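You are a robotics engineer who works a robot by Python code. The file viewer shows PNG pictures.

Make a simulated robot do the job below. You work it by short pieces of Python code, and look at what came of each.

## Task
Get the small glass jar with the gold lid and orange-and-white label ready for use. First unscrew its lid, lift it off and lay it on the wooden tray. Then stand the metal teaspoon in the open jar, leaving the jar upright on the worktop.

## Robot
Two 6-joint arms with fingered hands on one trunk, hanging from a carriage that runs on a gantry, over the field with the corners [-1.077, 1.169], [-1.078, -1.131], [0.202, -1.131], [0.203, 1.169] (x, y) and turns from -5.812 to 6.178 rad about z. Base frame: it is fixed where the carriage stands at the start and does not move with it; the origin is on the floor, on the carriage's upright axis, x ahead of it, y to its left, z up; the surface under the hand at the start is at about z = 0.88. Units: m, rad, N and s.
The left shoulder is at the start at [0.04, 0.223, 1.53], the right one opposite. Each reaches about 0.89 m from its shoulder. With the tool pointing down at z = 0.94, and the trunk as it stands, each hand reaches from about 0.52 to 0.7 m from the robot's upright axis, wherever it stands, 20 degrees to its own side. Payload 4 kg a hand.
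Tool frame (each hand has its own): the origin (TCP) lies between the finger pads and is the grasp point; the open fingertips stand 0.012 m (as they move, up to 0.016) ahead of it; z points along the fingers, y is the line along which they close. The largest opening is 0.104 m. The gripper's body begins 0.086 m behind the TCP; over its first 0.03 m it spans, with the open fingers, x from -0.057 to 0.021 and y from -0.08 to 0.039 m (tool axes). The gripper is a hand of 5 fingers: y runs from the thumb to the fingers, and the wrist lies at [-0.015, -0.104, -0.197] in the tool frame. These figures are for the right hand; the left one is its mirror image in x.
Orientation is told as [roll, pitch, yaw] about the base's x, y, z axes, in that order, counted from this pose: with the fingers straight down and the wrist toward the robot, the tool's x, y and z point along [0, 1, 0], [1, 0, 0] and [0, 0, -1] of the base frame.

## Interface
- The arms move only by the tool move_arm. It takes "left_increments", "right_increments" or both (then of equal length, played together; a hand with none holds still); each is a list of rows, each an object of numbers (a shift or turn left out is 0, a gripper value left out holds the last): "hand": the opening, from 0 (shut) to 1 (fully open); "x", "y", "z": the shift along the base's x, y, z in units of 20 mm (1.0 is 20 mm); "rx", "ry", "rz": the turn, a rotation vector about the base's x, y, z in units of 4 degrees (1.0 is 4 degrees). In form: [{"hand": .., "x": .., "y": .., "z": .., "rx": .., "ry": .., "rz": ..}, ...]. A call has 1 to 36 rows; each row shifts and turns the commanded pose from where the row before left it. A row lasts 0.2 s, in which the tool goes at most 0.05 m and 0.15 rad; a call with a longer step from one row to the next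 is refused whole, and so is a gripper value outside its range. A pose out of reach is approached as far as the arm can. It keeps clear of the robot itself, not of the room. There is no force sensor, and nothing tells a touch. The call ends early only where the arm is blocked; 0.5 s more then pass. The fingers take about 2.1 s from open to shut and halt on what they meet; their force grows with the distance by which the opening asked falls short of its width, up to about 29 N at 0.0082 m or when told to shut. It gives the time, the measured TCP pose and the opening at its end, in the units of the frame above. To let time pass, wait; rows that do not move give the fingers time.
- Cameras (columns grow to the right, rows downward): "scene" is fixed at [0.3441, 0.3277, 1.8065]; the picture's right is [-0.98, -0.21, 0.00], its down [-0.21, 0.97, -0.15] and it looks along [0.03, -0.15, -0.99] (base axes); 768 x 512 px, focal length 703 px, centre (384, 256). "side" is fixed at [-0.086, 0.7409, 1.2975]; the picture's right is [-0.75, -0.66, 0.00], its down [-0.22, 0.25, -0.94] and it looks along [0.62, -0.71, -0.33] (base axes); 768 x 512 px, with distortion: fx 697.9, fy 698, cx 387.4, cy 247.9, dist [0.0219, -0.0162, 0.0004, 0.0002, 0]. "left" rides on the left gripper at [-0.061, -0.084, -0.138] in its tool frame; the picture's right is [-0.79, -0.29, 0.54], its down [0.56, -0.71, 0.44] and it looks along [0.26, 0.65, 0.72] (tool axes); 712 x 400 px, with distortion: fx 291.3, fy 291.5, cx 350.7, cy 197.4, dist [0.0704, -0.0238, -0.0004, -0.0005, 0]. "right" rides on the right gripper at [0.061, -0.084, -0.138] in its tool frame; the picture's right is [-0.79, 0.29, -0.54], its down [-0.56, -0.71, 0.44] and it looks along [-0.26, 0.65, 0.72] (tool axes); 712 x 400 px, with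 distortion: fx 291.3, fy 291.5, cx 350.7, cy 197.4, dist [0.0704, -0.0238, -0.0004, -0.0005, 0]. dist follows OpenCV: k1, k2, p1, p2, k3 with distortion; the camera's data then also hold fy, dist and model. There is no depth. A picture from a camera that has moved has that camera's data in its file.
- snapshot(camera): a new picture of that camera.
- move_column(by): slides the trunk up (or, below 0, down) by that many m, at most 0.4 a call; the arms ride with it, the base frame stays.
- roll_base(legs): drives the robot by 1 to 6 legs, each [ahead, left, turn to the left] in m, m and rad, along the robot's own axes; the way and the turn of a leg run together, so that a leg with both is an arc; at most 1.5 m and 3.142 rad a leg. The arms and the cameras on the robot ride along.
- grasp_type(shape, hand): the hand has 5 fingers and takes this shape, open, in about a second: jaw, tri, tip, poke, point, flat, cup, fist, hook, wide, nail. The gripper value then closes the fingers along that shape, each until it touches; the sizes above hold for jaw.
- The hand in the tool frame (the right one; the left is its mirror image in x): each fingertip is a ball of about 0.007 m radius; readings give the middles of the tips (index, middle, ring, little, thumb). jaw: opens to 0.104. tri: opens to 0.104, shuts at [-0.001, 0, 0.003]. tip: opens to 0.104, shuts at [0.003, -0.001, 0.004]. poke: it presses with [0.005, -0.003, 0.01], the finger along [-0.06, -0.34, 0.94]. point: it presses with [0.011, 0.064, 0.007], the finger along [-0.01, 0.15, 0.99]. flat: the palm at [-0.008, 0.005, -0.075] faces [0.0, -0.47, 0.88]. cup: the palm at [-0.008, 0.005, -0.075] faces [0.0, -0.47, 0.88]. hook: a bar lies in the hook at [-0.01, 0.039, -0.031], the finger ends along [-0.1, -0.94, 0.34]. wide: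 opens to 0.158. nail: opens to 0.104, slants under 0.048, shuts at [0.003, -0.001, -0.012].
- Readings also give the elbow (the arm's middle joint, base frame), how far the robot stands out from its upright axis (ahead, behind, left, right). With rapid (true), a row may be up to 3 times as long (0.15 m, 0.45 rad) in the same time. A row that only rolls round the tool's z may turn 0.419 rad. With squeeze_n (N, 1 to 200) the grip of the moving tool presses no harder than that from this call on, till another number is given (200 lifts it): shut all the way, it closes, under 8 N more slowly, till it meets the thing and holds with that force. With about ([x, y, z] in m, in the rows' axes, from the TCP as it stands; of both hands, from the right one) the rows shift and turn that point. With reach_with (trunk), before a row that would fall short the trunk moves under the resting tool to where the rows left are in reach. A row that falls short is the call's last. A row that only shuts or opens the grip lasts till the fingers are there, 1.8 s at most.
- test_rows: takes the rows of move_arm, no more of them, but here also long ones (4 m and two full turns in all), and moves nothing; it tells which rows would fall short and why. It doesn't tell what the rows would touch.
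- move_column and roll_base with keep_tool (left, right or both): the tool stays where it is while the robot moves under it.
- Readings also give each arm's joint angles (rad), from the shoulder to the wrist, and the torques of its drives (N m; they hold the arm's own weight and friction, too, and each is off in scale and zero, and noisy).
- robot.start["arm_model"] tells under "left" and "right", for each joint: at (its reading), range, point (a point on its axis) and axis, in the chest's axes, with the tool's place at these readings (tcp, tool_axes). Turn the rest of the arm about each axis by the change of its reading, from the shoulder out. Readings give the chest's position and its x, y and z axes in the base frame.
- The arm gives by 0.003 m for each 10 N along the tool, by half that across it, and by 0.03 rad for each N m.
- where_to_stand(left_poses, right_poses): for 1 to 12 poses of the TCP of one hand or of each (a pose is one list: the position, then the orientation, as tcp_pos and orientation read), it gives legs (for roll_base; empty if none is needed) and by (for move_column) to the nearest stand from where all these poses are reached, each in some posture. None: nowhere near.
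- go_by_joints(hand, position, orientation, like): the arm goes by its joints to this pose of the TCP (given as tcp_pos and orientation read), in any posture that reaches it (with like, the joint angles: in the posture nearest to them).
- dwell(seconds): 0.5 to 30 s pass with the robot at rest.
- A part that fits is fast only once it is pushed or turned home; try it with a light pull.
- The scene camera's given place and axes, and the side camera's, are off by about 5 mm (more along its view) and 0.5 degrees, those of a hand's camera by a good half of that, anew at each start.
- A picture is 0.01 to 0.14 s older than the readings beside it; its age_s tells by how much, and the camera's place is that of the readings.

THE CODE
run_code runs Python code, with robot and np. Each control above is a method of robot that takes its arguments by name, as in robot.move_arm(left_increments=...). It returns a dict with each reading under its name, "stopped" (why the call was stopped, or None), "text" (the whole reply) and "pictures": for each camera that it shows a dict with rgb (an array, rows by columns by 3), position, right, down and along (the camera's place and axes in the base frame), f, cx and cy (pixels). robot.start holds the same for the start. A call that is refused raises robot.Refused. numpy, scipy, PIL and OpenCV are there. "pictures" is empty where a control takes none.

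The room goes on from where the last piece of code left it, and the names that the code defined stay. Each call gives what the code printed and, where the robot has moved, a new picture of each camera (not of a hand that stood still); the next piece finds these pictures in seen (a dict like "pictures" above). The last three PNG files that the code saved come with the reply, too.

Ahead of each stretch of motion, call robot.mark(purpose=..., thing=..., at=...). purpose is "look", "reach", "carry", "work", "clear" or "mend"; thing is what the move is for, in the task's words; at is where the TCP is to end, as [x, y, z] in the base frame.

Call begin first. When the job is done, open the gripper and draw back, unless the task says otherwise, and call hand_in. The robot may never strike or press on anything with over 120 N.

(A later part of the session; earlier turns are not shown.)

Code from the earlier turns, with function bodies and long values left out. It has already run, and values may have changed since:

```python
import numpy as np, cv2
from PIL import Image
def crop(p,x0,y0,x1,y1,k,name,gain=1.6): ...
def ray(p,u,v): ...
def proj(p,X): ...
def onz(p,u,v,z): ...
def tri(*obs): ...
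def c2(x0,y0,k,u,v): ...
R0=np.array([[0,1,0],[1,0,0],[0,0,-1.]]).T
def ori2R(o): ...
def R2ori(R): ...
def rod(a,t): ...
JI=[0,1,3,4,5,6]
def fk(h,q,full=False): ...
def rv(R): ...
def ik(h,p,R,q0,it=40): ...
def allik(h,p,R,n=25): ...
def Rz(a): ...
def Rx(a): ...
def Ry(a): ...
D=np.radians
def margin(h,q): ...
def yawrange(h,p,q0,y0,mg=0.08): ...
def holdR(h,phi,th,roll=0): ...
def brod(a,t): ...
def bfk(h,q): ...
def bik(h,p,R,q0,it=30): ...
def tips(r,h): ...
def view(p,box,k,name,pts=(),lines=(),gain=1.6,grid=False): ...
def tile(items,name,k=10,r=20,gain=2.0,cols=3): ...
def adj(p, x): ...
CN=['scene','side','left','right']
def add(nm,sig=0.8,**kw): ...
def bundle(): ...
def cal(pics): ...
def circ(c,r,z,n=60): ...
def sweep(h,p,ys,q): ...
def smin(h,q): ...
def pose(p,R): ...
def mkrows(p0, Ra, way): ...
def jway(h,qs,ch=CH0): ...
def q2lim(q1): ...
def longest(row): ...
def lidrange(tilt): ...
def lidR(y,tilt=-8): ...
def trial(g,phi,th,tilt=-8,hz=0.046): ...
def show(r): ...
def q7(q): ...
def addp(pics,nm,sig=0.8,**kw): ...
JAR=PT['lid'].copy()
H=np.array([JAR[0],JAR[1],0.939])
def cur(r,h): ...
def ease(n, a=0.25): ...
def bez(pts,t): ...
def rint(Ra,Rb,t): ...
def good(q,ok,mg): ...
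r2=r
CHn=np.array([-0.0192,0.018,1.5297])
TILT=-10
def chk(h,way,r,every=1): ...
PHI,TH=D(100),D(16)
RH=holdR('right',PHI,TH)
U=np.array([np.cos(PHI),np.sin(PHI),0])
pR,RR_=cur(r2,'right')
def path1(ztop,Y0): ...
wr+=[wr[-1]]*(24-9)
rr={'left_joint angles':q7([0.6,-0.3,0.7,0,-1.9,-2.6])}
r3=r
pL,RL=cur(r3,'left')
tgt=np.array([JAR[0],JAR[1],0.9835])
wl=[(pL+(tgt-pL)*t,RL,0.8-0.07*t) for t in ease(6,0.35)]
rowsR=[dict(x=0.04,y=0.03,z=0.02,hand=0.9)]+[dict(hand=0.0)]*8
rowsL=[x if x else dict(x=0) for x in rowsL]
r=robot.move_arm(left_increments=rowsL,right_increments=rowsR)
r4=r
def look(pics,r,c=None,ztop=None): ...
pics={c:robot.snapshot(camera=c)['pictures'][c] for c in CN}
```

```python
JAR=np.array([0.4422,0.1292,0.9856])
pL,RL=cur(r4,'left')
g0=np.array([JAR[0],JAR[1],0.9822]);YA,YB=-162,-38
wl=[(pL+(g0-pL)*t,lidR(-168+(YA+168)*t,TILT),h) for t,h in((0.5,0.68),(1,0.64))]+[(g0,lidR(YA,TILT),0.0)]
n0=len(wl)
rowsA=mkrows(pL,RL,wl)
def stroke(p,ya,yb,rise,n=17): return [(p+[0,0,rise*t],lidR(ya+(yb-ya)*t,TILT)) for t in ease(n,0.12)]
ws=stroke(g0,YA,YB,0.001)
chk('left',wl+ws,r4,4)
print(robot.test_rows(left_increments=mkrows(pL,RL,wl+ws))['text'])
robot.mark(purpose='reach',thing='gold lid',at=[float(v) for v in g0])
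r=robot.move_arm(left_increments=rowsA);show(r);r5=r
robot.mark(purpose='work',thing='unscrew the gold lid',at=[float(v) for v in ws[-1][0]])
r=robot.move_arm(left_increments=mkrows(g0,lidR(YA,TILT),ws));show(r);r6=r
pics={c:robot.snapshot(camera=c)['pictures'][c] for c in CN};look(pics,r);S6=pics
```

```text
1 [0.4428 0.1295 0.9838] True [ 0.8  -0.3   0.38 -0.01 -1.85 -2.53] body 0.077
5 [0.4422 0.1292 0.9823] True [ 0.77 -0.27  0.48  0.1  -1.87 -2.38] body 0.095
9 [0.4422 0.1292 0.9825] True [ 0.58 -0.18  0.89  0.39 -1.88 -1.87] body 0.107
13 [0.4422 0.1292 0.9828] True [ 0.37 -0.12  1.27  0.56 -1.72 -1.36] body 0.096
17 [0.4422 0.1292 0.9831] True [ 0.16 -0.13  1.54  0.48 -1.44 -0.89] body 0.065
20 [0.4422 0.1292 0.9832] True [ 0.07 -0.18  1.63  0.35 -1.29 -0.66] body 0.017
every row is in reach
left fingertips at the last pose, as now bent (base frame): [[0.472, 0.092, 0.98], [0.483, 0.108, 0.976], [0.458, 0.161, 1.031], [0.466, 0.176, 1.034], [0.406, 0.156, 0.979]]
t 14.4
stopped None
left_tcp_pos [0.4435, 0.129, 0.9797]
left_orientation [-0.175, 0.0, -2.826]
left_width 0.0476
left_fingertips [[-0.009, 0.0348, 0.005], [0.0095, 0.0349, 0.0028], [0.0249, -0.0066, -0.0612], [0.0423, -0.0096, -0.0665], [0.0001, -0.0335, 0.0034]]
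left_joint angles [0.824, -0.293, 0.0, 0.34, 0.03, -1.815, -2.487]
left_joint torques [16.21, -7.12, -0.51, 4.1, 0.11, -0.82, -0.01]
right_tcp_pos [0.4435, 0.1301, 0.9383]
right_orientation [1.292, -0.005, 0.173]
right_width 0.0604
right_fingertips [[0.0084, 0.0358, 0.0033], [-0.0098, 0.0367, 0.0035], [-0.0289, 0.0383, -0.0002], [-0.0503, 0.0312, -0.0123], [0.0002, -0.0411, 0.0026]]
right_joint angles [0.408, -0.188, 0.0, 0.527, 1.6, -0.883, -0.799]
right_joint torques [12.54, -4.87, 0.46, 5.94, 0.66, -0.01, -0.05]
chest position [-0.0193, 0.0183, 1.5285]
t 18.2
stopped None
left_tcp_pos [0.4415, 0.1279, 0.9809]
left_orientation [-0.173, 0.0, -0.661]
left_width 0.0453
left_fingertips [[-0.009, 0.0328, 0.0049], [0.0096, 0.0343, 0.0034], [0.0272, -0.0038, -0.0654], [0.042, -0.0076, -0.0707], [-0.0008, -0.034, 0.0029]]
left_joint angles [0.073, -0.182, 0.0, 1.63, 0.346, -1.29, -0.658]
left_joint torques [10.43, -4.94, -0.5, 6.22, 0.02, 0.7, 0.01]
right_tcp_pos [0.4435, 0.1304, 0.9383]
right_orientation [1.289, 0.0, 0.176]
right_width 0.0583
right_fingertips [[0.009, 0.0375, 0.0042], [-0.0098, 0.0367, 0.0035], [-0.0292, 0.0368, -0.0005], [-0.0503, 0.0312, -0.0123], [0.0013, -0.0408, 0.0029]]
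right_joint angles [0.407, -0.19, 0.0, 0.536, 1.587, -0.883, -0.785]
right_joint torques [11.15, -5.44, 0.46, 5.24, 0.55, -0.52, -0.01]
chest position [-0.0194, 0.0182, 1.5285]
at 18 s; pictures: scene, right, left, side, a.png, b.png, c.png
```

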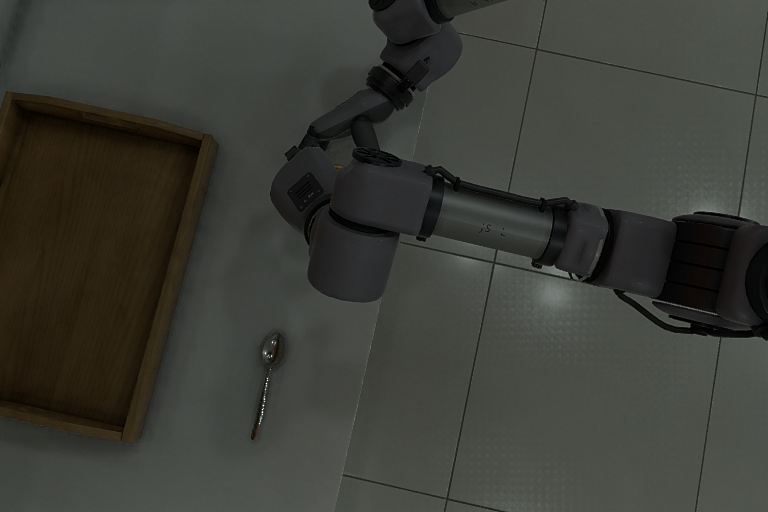

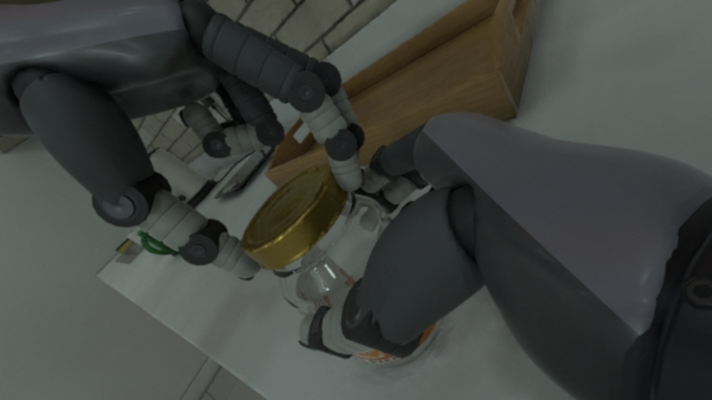

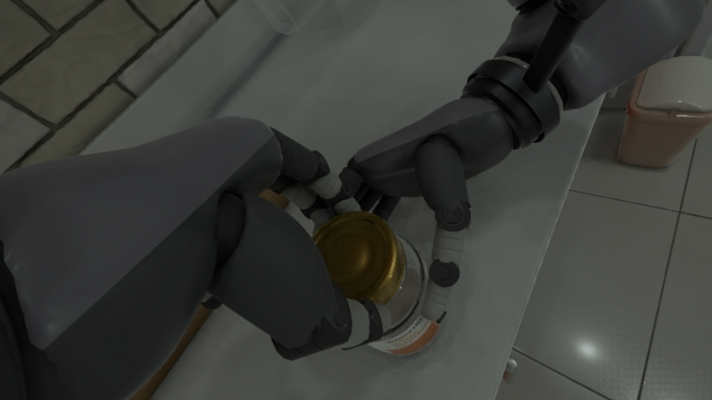

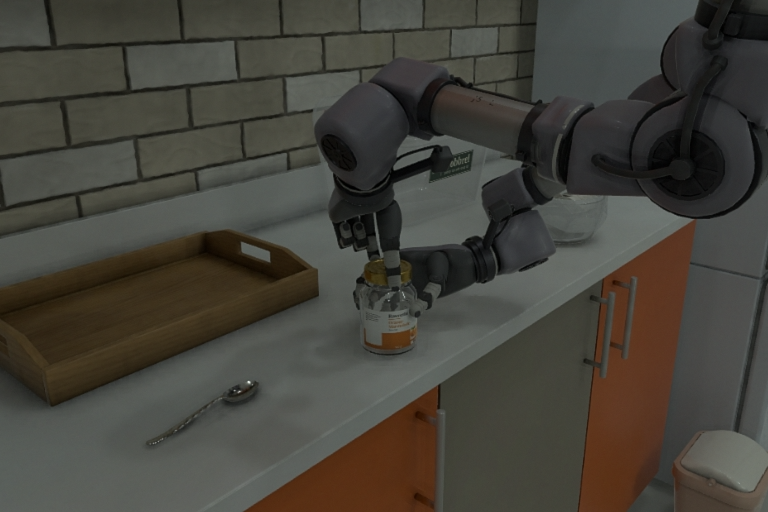

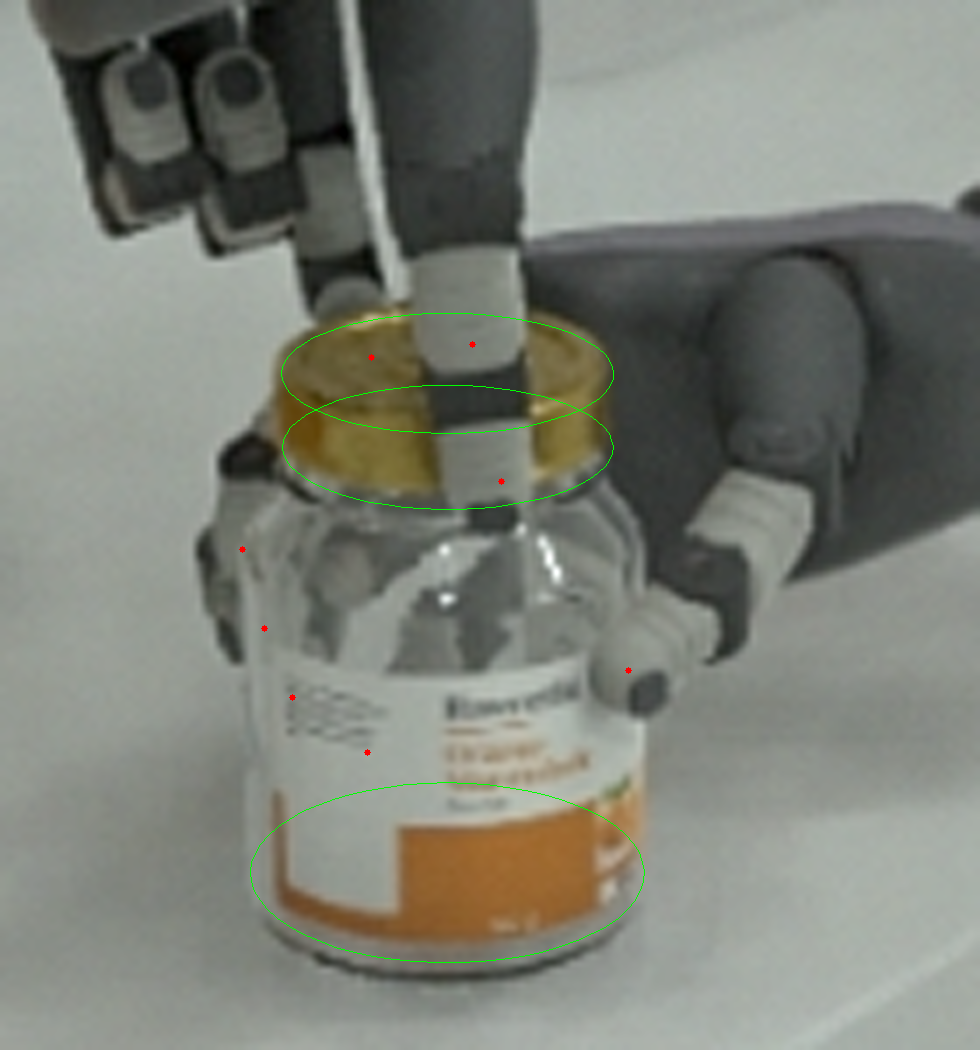

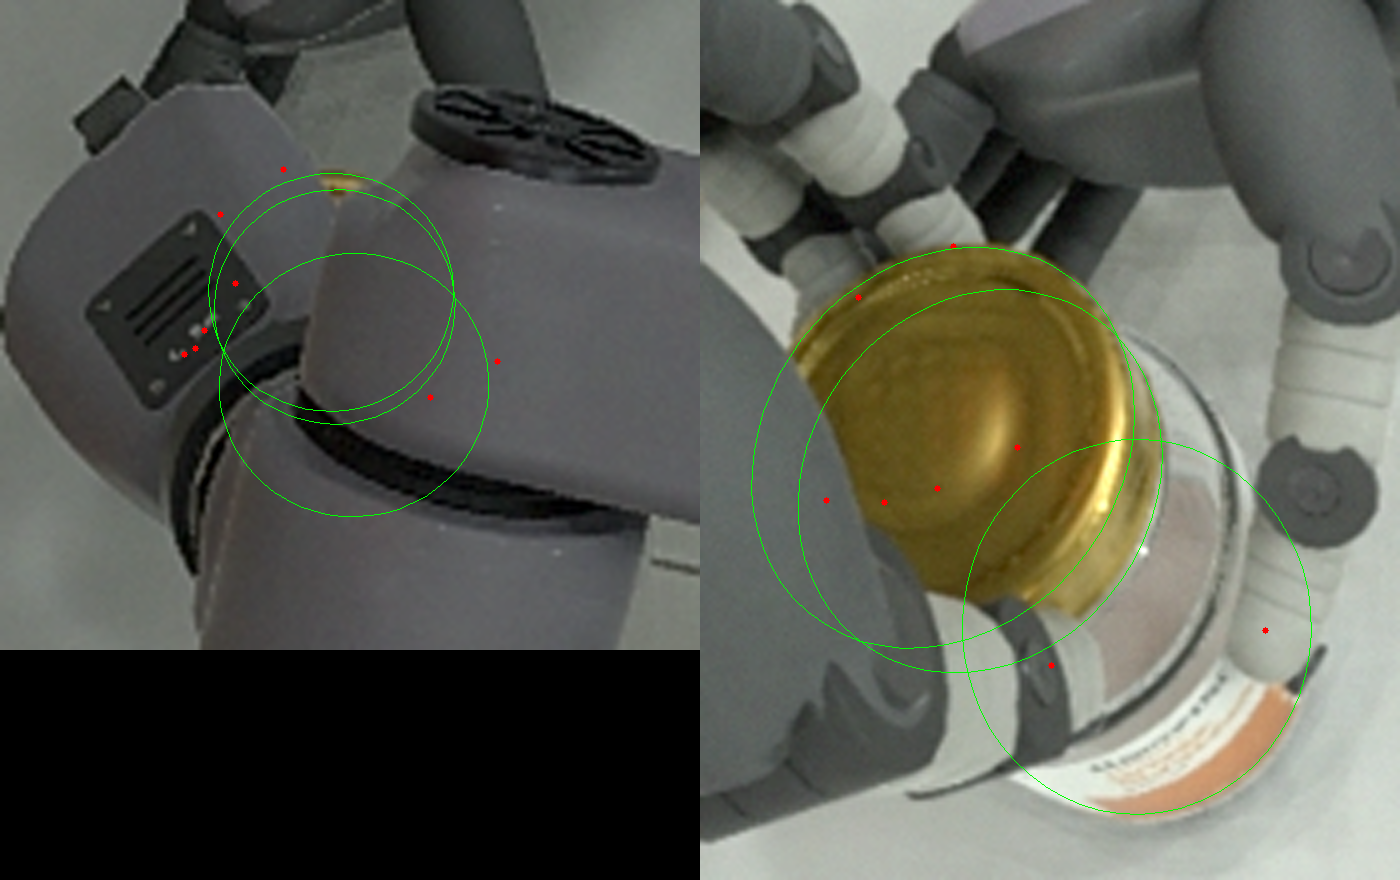

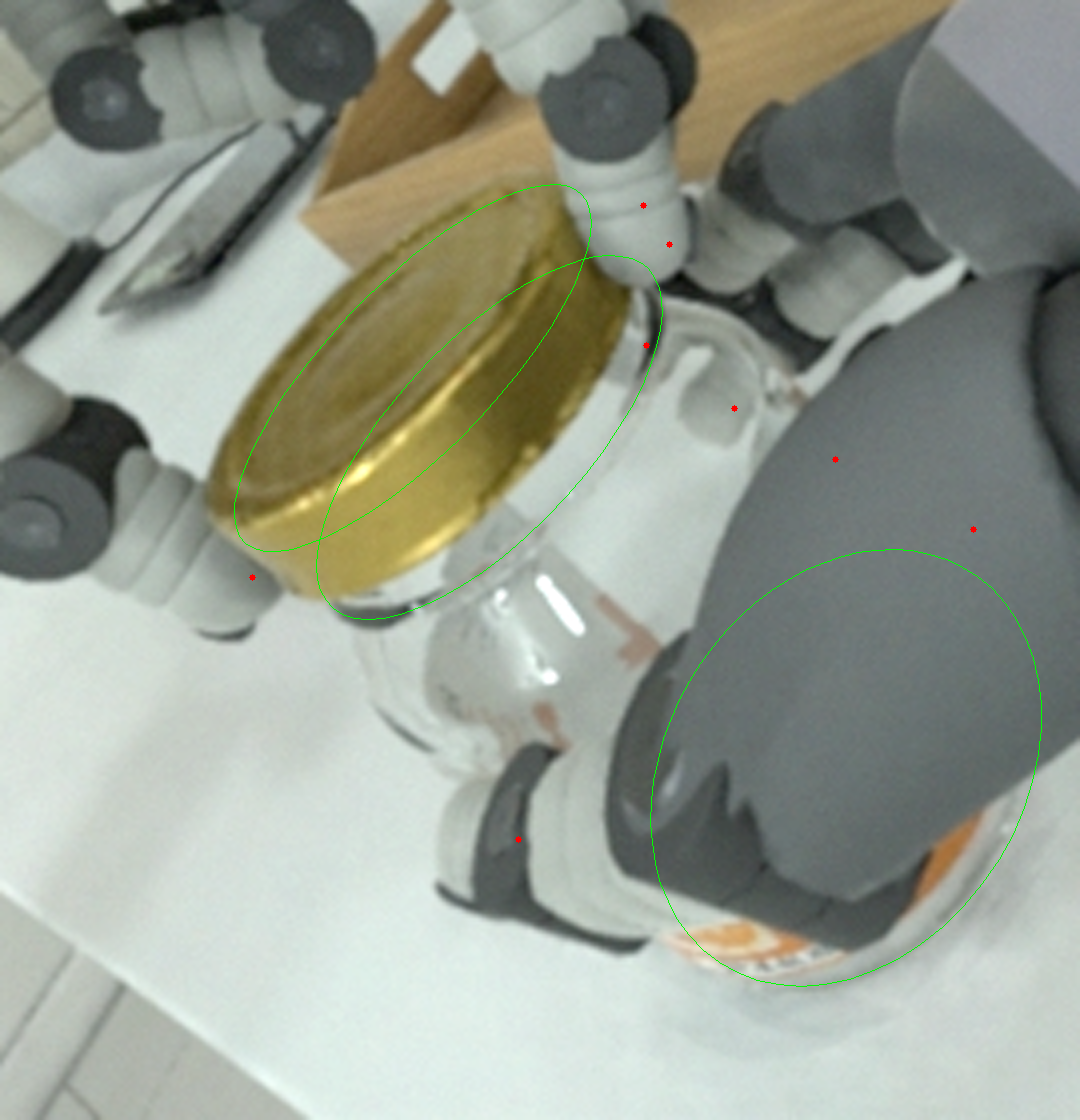

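```python
def regrip(dz,rise,ya=-162,yb=-38,yfrom=-38,dxy=(0,0)):
    p=np.zeros(3);Ra=lidR(yfrom,TILT)
    d=np.array([dxy[0],dxy[1],dz])
    wl=[(p,Ra,0.72)]+[(p+d*min(1,3*t),lidR(yfrom+(ya-yfrom)*t,TILT),0.72 if i<15 else 0.65) for i,t in enumerate(ease(17,0.12))]
    wl+=[(p+d,lidR(ya,TILT),0.0)]
    A=mkrows(p,Ra,wl);A[0]=dict(hand=0.72);A[-1]=dict(hand=0.0)
    B=mkrows(p+d,lidR(ya,TILT),stroke(p+d,ya,yb,rise))
    return A,B
A,B=regrip(0.003,0.002,dxy=(0.0005,0.0005))
print(robot.test_rows(left_increments=A[1:-1]+B)['text'])
robot.mark(purpose='work',thing='unscrew the gold lid',at=[0.443,0.1295,0.986])
r=robot.move_arm(left_increments=A);show(r);r7=r
S7={c:robot.snapshot(camera=c)['pictures'][c] for c in('right','side')}
if r['stopped'] is None:
    r=robot.move_arm(left_increments=B);show(r);r8=r
S8={c:robot.snapshot(camera=c)['pictures'][c] for c in CN}
def strip(Ss,name):
    a=np.hstack([view(S['right'],(230,140,380,310),3,None,gain=2.2) for S in Ss]);b=np.hstack([view(S['side'],(345,240,435,360),5,None) for S in Ss])
    Image.fromarray(np.vstack([a,b])).save(name)
strip([S6,S7,S8],'a.png')
```

```text
every row is in reach
left fingertips at the last pose, as now bent (base frame): [[0.463, 0.101, 0.984], [0.475, 0.115, 0.98], [0.463, 0.162, 1.046], [0.471, 0.177, 1.048], [0.416, 0.15, 0.983]]
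t 24.5
stopped None
left_tcp_pos [0.4414, 0.128, 0.9839]
left_orientation [-0.172, -0.006, -2.825]
left_width 0.0475
left_fingertips [[-0.0091, 0.0338, 0.0038], [0.0097, 0.0321, 0.0043], [0.0265, -0.007, -0.06], [0.0421, -0.0094, -0.0652], [-0.0008, -0.034, 0.0029]]
left_joint angles [0.796, -0.295, 0.0, 0.407, 0.026, -1.859, -2.487]
left_joint torques [16.85, -5.86, -0.33, 4.49, -0.35, -0.79, 0.04]
right_tcp_pos [0.4444, 0.1298, 0.9387]
right_orientation [1.289, -0.002, 0.174]
right_width 0.0579
right_fingertips [[0.0095, 0.0351, 0.0035], [-0.0098, 0.0367, 0.0035], [-0.0292, 0.0368, -0.0005], [-0.0503, 0.0312, -0.0123], [-0.0004, -0.0411, 0.0025]]
right_joint angles [0.403, -0.19, 0.0, 0.539, 1.59, -0.881, -0.789]
right_joint torques [12.83, -4.14, 0.5, 5.42, 0.66, -0.37, -0.02]
chest position [-0.0193, 0.0182, 1.5285]
t 28.4
stopped None
left_tcp_pos [0.4423, 0.1297, 0.9864]
left_orientation [-0.179, 0.0, -0.667]
left_width 0.0462
left_fingertips [[-0.0091, 0.0338, 0.0038], [0.0097, 0.0321, 0.0043], [0.0267, -0.0031, -0.0651], [0.0428, -0.0068, -0.07], [-0.0008, -0.034, 0.0029]]
left_joint angles [0.079, -0.176, 0.0, 1.639, 0.353, -1.307, -0.653]
left_joint torques [10.32, -5.54, -0.53, 5.49, 0.25, 0.4, 0.05]
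right_tcp_pos [0.4443, 0.1292, 0.9396]
right_orientation [1.291, 0.0, 0.176]
right_width 0.0586
right_fingertips [[0.0095, 0.0351, 0.0035], [-0.0098, 0.0367, 0.0035], [-0.0292, 0.0368, -0.0005], [-0.0503, 0.0312, -0.0123], [-0.0004, -0.0411, 0.0025]]
right_joint angles [0.407, -0.19, 0.0, 0.536, 1.588, -0.883, -0.785]
right_joint torques [12.13, -6.25, 0.58, 5.89, 0.65, -0.48, 0.02]
chest position [-0.0193, 0.0182, 1.5285]
at 28 s; pictures: scene, left, side, a.png
```

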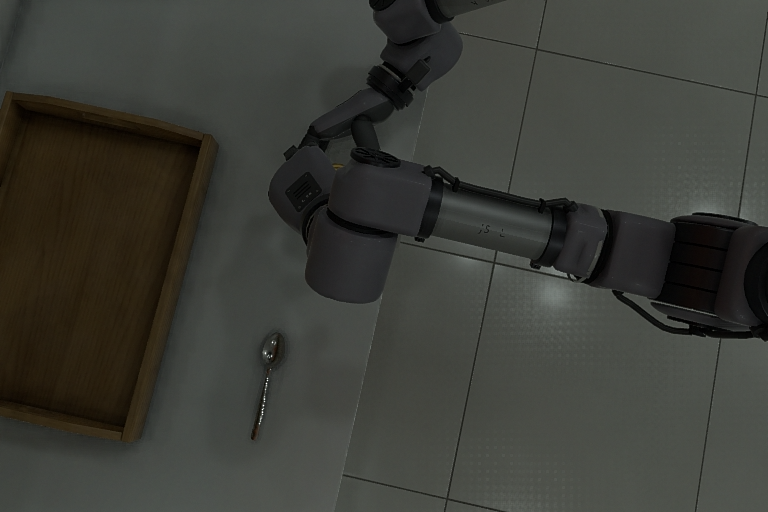

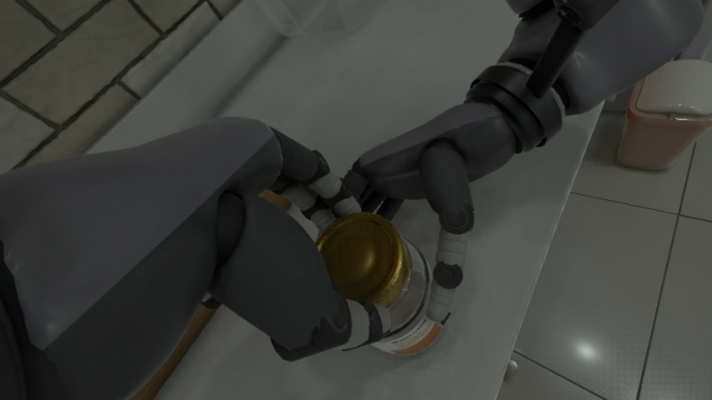

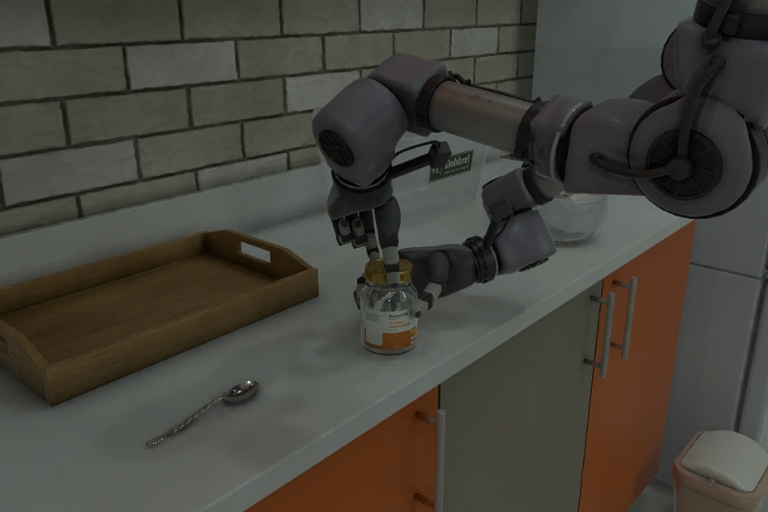

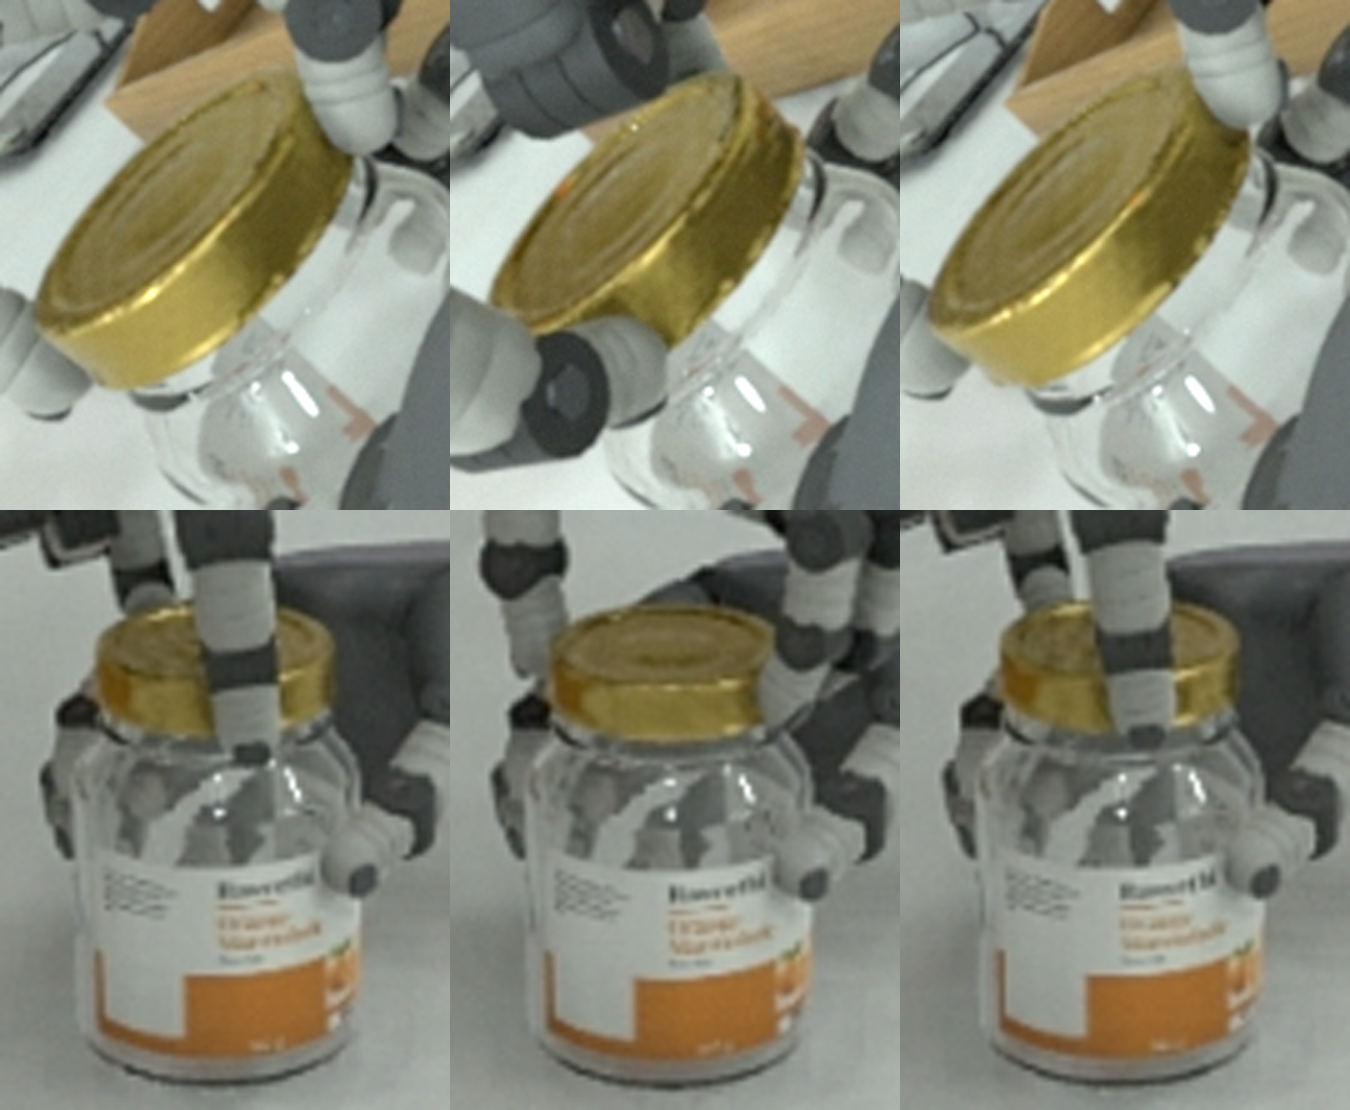

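```python
A,B=regrip(-0.0005,0.0015,yb=-42)
B+= [dict(z=0.125),dict(z=0.125)]
print(robot.test_rows(left_increments=A[1:-1]+B)['text'])
robot.mark(purpose='work',thing='unscrew the gold lid',at=[0.443,0.1295,0.992])
r=robot.move_arm(left_increments=A);show(r);r9=r
S9={c:robot.snapshot(camera=c)['pictures'][c] for c in('right','side')}
if r['stopped'] is None:
    r=robot.move_arm(left_increments=B);show(r);r10=r
S10={c:robot.snapshot(camera=c)['pictures'][c] for c in CN}
strip([S8,S9,S10],'a.png')
```

```text
every row is in reach
left fingertips at the last pose, as now bent (base frame): [[0.462, 0.099, 0.99], [0.473, 0.114, 0.986], [0.465, 0.16, 1.051], [0.474, 0.175, 1.054], [0.417, 0.151, 0.989]]
t 34.5
stopped None
left_tcp_pos [0.4424, 0.129, 0.9851]
left_orientation [-0.18, -0.006, -2.825]
left_width 0.0528
left_fingertips [[-0.0091, 0.0338, 0.0038], [0.0099, 0.034, 0.0035], [0.0262, -0.0075, -0.0576], [0.0419, -0.0087, -0.0637], [-0.0008, -0.034, 0.0029]]
left_joint angles [0.799, -0.297, 0.0, 0.4, 0.021, -1.859, -2.485]
left_joint torques [17.83, -5.53, -0.33, 3.86, -0.3, -0.78, 0.02]
right_tcp_pos [0.4442, 0.1297, 0.9394]
right_orientation [1.291, 0.0, 0.174]
right_width 0.0585
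right_fingertips [[0.0095, 0.0351, 0.0035], [-0.0098, 0.0367, 0.0035], [-0.0295, 0.0377, 0.0002], [-0.0503, 0.0312, -0.0123], [-0.0004, -0.0411, 0.0025]]
right_joint angles [0.405, -0.19, 0.0, 0.536, 1.59, -0.881, -0.787]
right_joint torques [12.46, -5.21, 0.5, 6.22, 0.81, -0.49, -0.01]
chest position [-0.0193, 0.0182, 1.5285]
t 38.8
stopped None
left_tcp_pos [0.4424, 0.1302, 0.9918]
left_orientation [-0.181, -0.005, -0.737]
left_width 0.0465
left_fingertips [[-0.0091, 0.0338, 0.0038], [0.0104, 0.0329, 0.0039], [0.0272, -0.0045, -0.065], [0.0437, -0.0068, -0.0707], [-0.0008, -0.034, 0.0029]]
left_joint angles [0.098, -0.162, 0.0, 1.637, 0.393, -1.356, -0.702]
left_joint torques [10.66, -3.59, -0.39, 5.71, 0.13, 0.33, -0.02]
right_tcp_pos [0.4441, 0.1296, 0.9394]
right_orientation [1.291, -0.002, 0.174]
right_width 0.0584
right_fingertips [[0.0095, 0.0351, 0.0035], [-0.0098, 0.0367, 0.0035], [-0.0295, 0.0377, 0.0002], [-0.0503, 0.0312, -0.0123], [-0.0004, -0.0411, 0.0025]]
right_joint angles [0.405, -0.19, 0.0, 0.536, 1.59, -0.881, -0.789]
right_joint torques [12.57, -5.32, 0.55, 6.06, 0.75, -0.54, -0.03]
chest position [-0.0193, 0.0182, 1.5285]
at 39 s; pictures: scene, left, side, a.png
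```

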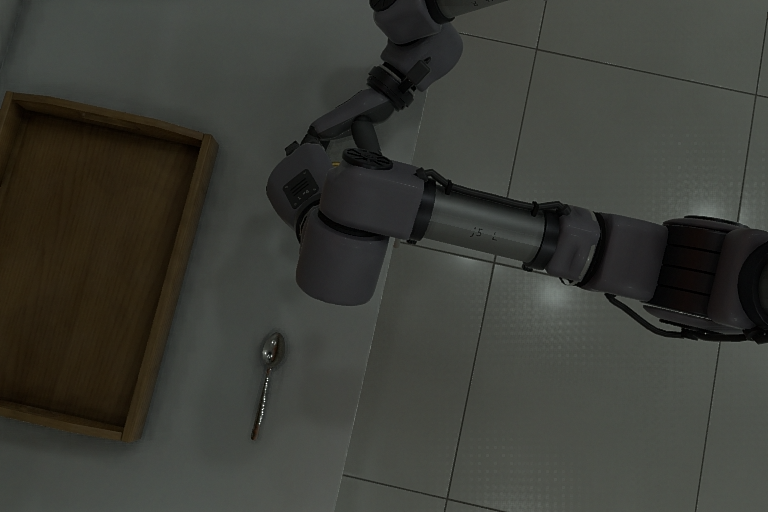

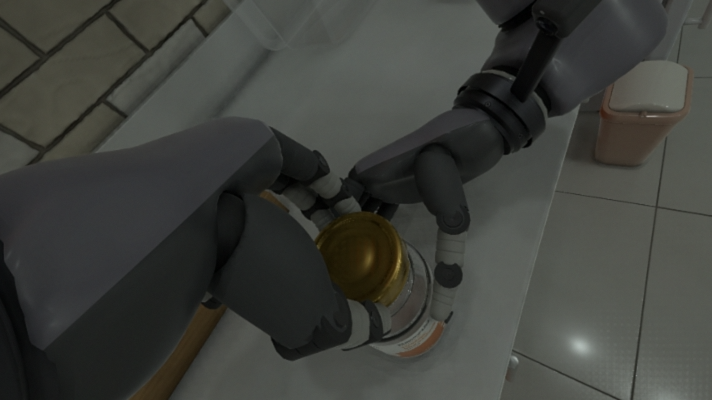

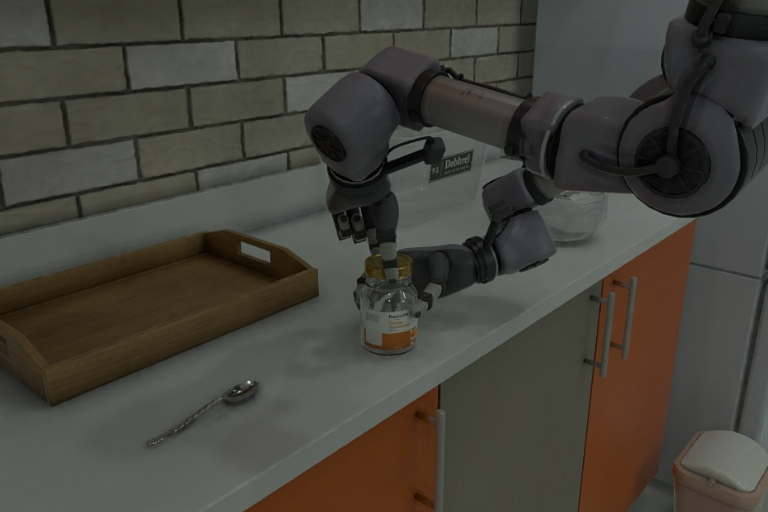

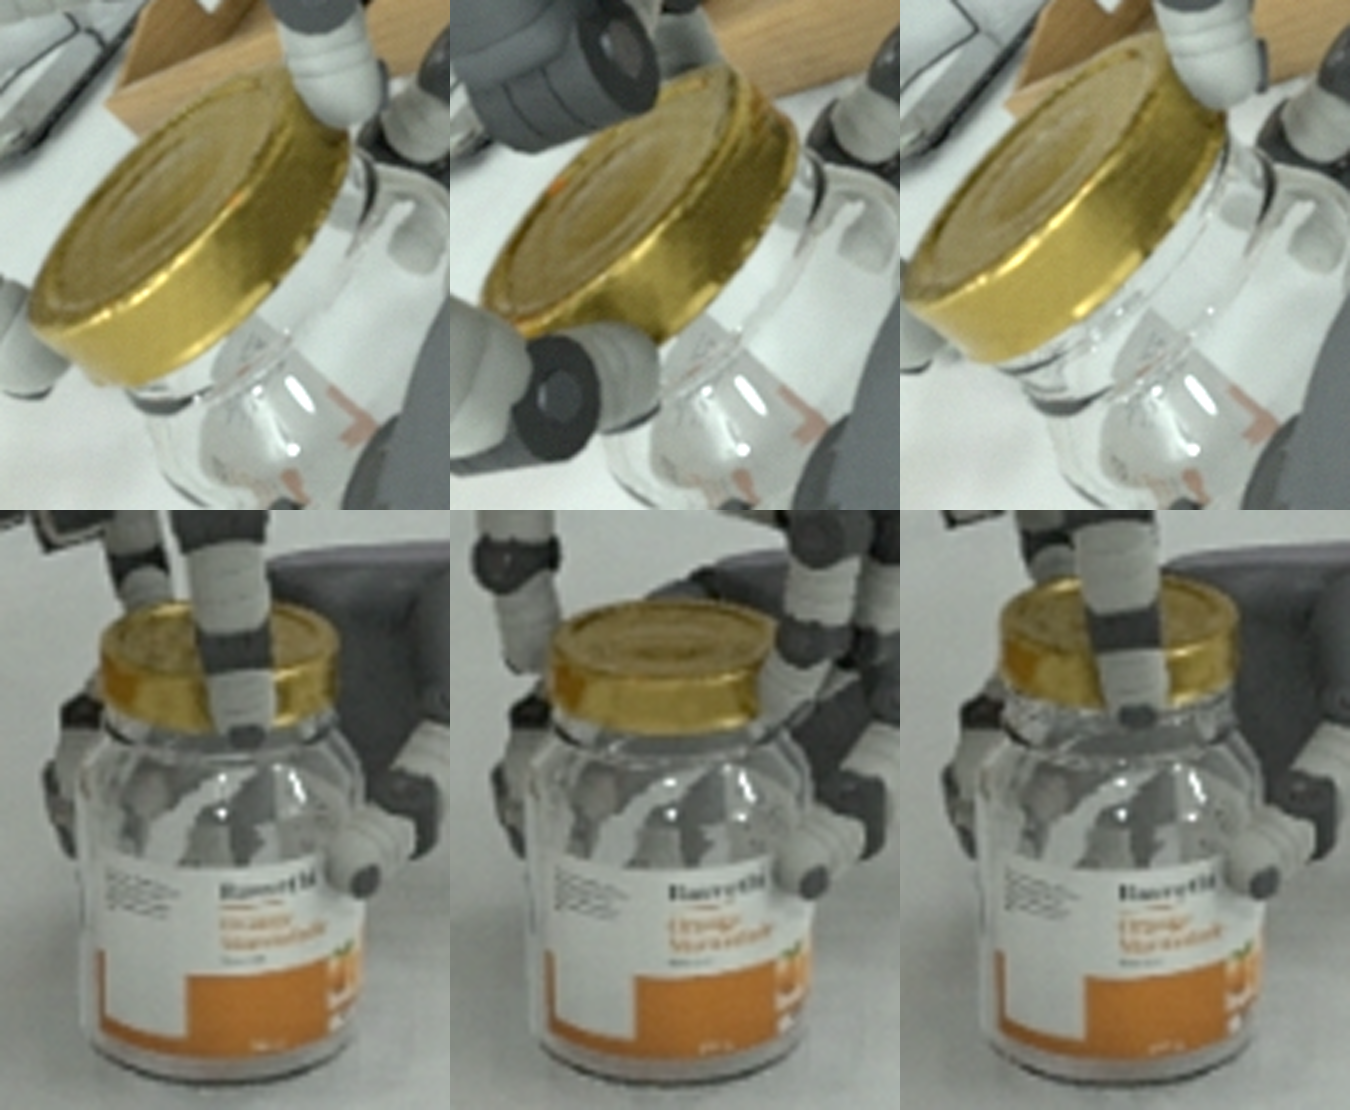

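```python
def insR(phi,beta): return Rz(D(phi-90))@Rx(D(beta))@R0
def follow(h,way,q,ch):
    worst=dict(mg=9,body=9,q4=9,smin=9,jump=0);ok_all=True;qs=[]
    for w in way:
        q2,ok=ik(h,np.array(w[0])-ch,w[1],q,15)
        ok_all&=ok
        if not ok: return False,worst,qs
        worst['mg']=min(worst['mg'],margin(h,q2));worst['body']=min(worst['body'],q2[1]-q2lim(q2[0]));worst['q4']=min(worst['q4'],q2[2]);worst['smin']=min(worst['smin'],smin(h,q2)[0]);worst['jump']=max(worst['jump'],np.abs(q2-q).max() if qs else 0)
        q=q2;qs.append(q)
    return ok_all,{k:round(float(v),2) for k,v in worst.items()},qs
PK=np.array([0.483,0.422,0.875])
for ch in([-0.019,0.018,1.45],[-0.019,0.018,1.41],[0.08,0.018,1.53],[0.1,-0.05,1.53],[0.06,-0.03,1.49],[0.12,-0.1,1.53]):
    ch=np.array(ch);print('chest',ch)
    for tr,yaw in(([0.70,0.28,0.90],-15),([0.70,0.24,0.90],-40)):
        ok,w,qs=follow('left',[(np.array(tr)+[0,0,z],lidR(yaw,TILT)) for z in(0.1,0.05,0)],np.array([0.4,0,1.2,0.1,-1.2,-0.2]),ch);print('  tray',tr,ok,w,np.round(qs[-1],2) if ok else '')
    for phi in(0,20,40,60,80):
        way=[(PK,R0),(PK+[0,0,0.05],R0)]+[(PK+[0,0,0.05]+(np.array([0.443,0.13,1.12])-PK-[0,0,0.05])*t,rint(R0,insR(phi,78),t)) for t in np.linspace(0,1,13)[1:]]+[([0.443,0.13,z],insR(phi,78)) for z in(1.08,1.04,1.0)]
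        ok,w,qs=follow('left',way,np.array([0.1,0.4,1.2,0.1,-1.0,0.2]),ch);print('  phi',phi,ok,w,np.round(qs[0],2) if qs else '',np.round(qs[-1],2) if qs else '',len(qs))
```

```text
(-0.0700931581394792), 'q4': np.float64(1.548856004698783), 'smin': np.float64(0.11390298720347784), 'jump': np.float64(0.18495101662201527)} [ 0.06  0.36  1.55  0.36 -0.96 -0.01] [-0.03 -0.27  1.97 -0.51 -1.05 -0.47] 7
  phi 80 False {'mg': np.float64(0.09602682865691597), 'body': np.float64(-0.11040317134308403), 'q4': np.float64(1.548856004698783), 'smin': np.float64(0.11544845249792067), 'jump': np.float64(0.21432605844299984)} [ 0.06  0.36  1.55  0.36 -0.96 -0.01] [ 0.03 -0.31  1.88 -0.68 -1.12 -0.33] 7
chest [0.08  0.018 1.53 ]
  tray [0.7, 0.28, 0.9] False {'mg': np.float64(0.5021962008322602), 'body': np.float64(0.35657482997888257), 'q4': np.float64(0.8496489391427404), 'smin': np.float64(0.06892704905785585), 'jump': np.float64(0.24860877463091868)} 
  tray [0.7, 0.24, 0.9] False {'mg': np.float64(0.49316151841783), 'body': np.float64(0.4068168700618969), 'q4': np.float64(0.862389795950522), 'smin': np.float64(0.06545832502919875), 'jump': 0} 
  phi 0 False {'mg': np.float64(0.1466334147585373), 'body': np.float64(0.03036271410587188), 'q4': np.float64(1.3851603279930118), 'smin': np.float64(0.0721705749038739), 'jump': np.float64(0.32764964335948377)} [-0.15  0.32  1.39  0.39 -0.6  -0.1 ] [-0.61 -0.11  2.17  1.26 -0.73 -2.86] 15
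  phi 20 False {'mg': np.float64(0.0003514140288375378), 'body': np.float64(-0.20607858597116246), 'q4': np.float64(1.3851603279930118), 'smin': np.float64(0.07629749525834814), 'jump': np.float64(0.3901370113274496)} [-0.15  0.32  1.39  0.39 -0.6  -0.1 ] [-0.63 -0.4   2.19  0.58 -0.44 -2.07] 11
  phi 40 False {'mg': np.float64(0.11944906674770533), 'body': np.float64(-0.08698093325229467), 'q4': np.float64(1.3851603279930118), 'smin': np.float64(0.05840153168734056), 'jump': np.float64(0.20581744802770863)} [-0.15  0.32  1.39  0.39 -0.6  -0.1 ] [-0.46 -0.28  1.92 -0.45 -0.44 -0.59] 8
  phi 60 False {'mg': np.float64(0.06017664197529027), 'body': np.float64(-0.14625335802470973), 'q4': np.float64(1.3851603279930118), 'smin': np.float64(0.05505930131529115), 'jump': np.float64(0.21813164188755554)} [-0.15  0.32  1.39  0.39 -0.6  -0.1 ] [-0.41 -0.34  1.84 -0.83 -0.52 -0.23] 8
  phi 80 False {'mg': np.float64(0.019587303372900322), 'body': np.float64(-0.18684269662709968), 'q4': np.float64(1.3851603279930118), 'smin': np.float64(0.0712236034071858), 'jump': np.float64(0.26279907163238847)} [-0.15  0.32  1.39  0.39 -0.6  -0.1 ] [-0.34 -0.38  1.77 -1.05 -0.68 -0.01] 8
chest [ 0.1  -0.05  1.53]
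  tray [0.7, 0.28, 0.9] False {'mg': np.float64(0.6292558124015057), 'body': np.float64(0.482942207744147), 'q4': np.float64(0.879942552745216), 'smin': np.float64(0.06683037893173484), 'jump': np.float64(0.24829989135719077)} 
  tray [0.7, 0.24, 0.9] False {'mg': np.float64(0.37855969271128037), 'body': np.float64(0.5162842669855227), 'q4': np.float64(0.41346969271128037), 'smin': np.float64(0.00979436859544877), 'jump': np.float64(0.4940149646536079)} 
  phi 0 False {'mg': np.float64(0.11187096402216623), 'body': np.float64(0.4508271332679091), 'q4': np.float64(1.3238535147975217), 'smin': np.float64(0.04322002764611531), 'jump': np.float64(0.34982597869387355)} [-0.17  0.47  1.32  0.64 -0.54 -0.22] [-0.68  0.26  2.18  1.58 -0.51 -2.89] 15
  phi 20 False {'mg': np.float64(0.1379962126192833), 'body': np.float64(-0.01198153653644804), 'q4': np.float64(1.3238535147975217), 'smin': np.float64(0.045311669161910775), 'jump': np.float64(0.39497785311308653)} [-0.17  0.47  1.32  0.64 -0.54 -0.22] [-0.74 -0.12  2.21  1.28 -0.38 -2.86] 15
  phi 40 False {'mg': np.float64(0.0), 'body': np.float64(-0.20643), 'q4': np.float64(1.3238535147975217), 'smin': np.float64(0.026871070892945024), 'jump': np.float64(0.5876818417958322)} [-0.17  0.47  1.32  0.64 -0.54 -0.22] [-0.63 -0.4   2.1  -0.08 -0.22 -1.39] 11
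  phi 60 False {'mg': np.float64(0.0006723470948350463), 'body': np.float64(-0.20575765290516496), 'q4': np.float64(1.3238535147975217), 'smin': np.float64(0.03449794866612651), 'jump': np.float64(0.39323189936678027)} [-0.17  0.47  1.32  0.64 -0.54 -0.22] [-0.67 -0.4   1.89 -2.33 -0.3   0.73] 13
  phi 80 False {'mg': np.float64(0.01772337376979466), 'body': np.float64(-0.18870662623020534), 'q4': np.float64(1.3238535147975217), 'smin': np.float64(0.06480492095905245), 'jump': np.float64(0.28881097288632906)} [-0.17  0.47  1.32  0.64 -0.54 -0.22] [-0.45 -0.38  1.81 -1.37 -0.61  0.12] 10
chest [ 0.06 -0.03  1.49]
  tray [0.7, 0.28, 0.9] False {'mg': np.float64(0.5872064374882452), 'body': np.float64(0.48377535834817637), 'q4': np.float64(0.834350283731036), 'smin': np.float64(0.0642290720512034), 'jump': np.float64(0.2333867061621565)} 
  tray [0.7, 0.24, 0.9] False {'mg': np.float64(0.5752888002540939), 'body': np.float64(0.5316491655345232), 'q4': np.float64(0.7990657052636665), 'smin': np.float64(0.05551419589754212), 'jump': 0} 
  phi 0 True {'mg': 0.05, 'body': 0.26, 'q4': 1.43, 'smin': 0.06, 'jump': 0.3} [-0.12  0.45  1.43  0.52 -0.68 -0.1 ] [-0.52  0.13  1.99  1.54 -0.6  -2.96] 17
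  phi 20 False {'mg': np.float64(0.031002265254868266), 'body': np.float64(-0.17542773474513174), 'q4': np.float64(1.4278971986877262), 'smin': np.float64(0.08659064780003593), 'jump': np.float64(0.34567254150908244)} [-0.12  0.45  1.43  0.52 -0.68 -0.1 ] [-0.63 -0.37  2.37  0.69 -0.6  -2.34] 13
  phi 40 False {'mg': np.float64(0.004022911816115637), 'body': np.float64(-0.20240708818388436), 'q4': np.float64(1.4278971986877262), 'smin': np.float64(0.06879292851813729), 'jump': np.float64(0.30870237765338404)} [-0.12  0.45  1.43  0.52 -0.68 -0.1 ] [-0.48 -0.4   2.12 -0.28 -0.44 -1.11] 10
  phi 60 False {'mg': np.float64(0.05016311416583463), 'body': np.float64(-0.15626688583416537), 'q4': np.float64(1.4278971986877262), 'smin': np.float64(0.06483763394193438), 'jump': np.float64(0.21719941518493863)} [-0.12  0.45  1.43  0.52 -0.68 -0.1 ] [-0.38 -0.35  1.98 -0.76 -0.59 -0.46] 9
  phi 80 False {'mg': np.float64(0.0025916319835735946), 'body': np.float64(-0.2038383680164264), 'q4': np.float64(1.4278971986877262), 'smin': np.float64(0.07777957917126281), 'jump': np.float64(0.24358715208652815)} [-0.12  0.45  1.43  0.52 -0.68 -0.1 ] [-0.3  -0.4   1.88 -1.05 -0.74 -0.18] 9
chest [ 0.12 -0.1   1.53]
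  tray [0.7, 0.28, 0.9] False {'mg': np.float64(0.7258874936985238), 'body': np.float64(0.570943722111595), 'q4': np.float64(0.8877089582280664), 'smin': np.float64(0.0636534401193036), 'jump': np.float64(0.2517229803868464)} 
  tray [0.7, 0.24, 0.9] False {'mg': np.float64(0.42974852118914436), 'body': np.float64(0.5996691121939248), 'q4': np.float64(0.46465852118914436), 'smin': np.float64(0.014218036190644488), 'jump': np.float64(0.4654283947442787)} 
  phi 0 False {'mg': np.float64(0.36810747545649036), 'body': np.float64(0.6757330664746509), 'q4': np.float64(1.2555222268063482), 'smin': np.float64(0.02504880062065648), 'jump': np.float64(0.45919054100407597)} [-0.19  0.58  1.26  0.87 -0.5  -0.36] [-0.77  0.52  2.15  1.04 -0.07 -1.64] 10
  phi 20 False {'mg': np.float64(0.06000959477894341), 'body': np.float64(0.2859947389285301), 'q4': np.float64(1.2555222268063482), 'smin': np.float64(0.017106821257974053), 'jump': np.float64(0.4987141699286009)} [-0.19  0.58  1.26  0.87 -0.5  -0.36] [-0.8   0.18  2.23  1.6  -0.19 -2.94] 15
  phi 40 False {'mg': np.float64(0.012007652697364257), 'body': np.float64(0.2586273989037537), 'q4': np.float64(1.2555222268063482), 'smin': np.float64(0.009374721104583369), 'jump': np.float64(0.5764394194512406)} [-0.19  0.58  1.26  0.87 -0.5  -0.36] [-0.7   0.09  1.81 -2.85 -0.3   1.5 ] 16
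  phi 60 True {'mg': 0.12, 'body': -0.09, 'q4': 1.26, 'smin': 0.04, 'jump': 0.36} [-0.19  0.58  1.26  0.87 -0.5  -0.36] [-0.57 -0.15  1.51 -2.54 -0.59  1.1 ] 17
  phi 80 False {'mg': np.float64(0.012513162698536695), 'body': np.float64(-0.1939168373014633), 'q4': np.float64(1.2555222268063482), 'smin': np.float64(0.059202669939215316), 'jump': np.float64(0.34832711924691845)} [-0.19  0.58  1.26  0.87 -0.5  -0.36] [-0.56 -0.39  1.84 -1.77 -0.59  0.34] 12
at 39 s; pictures: none, as the robot has not moved
```

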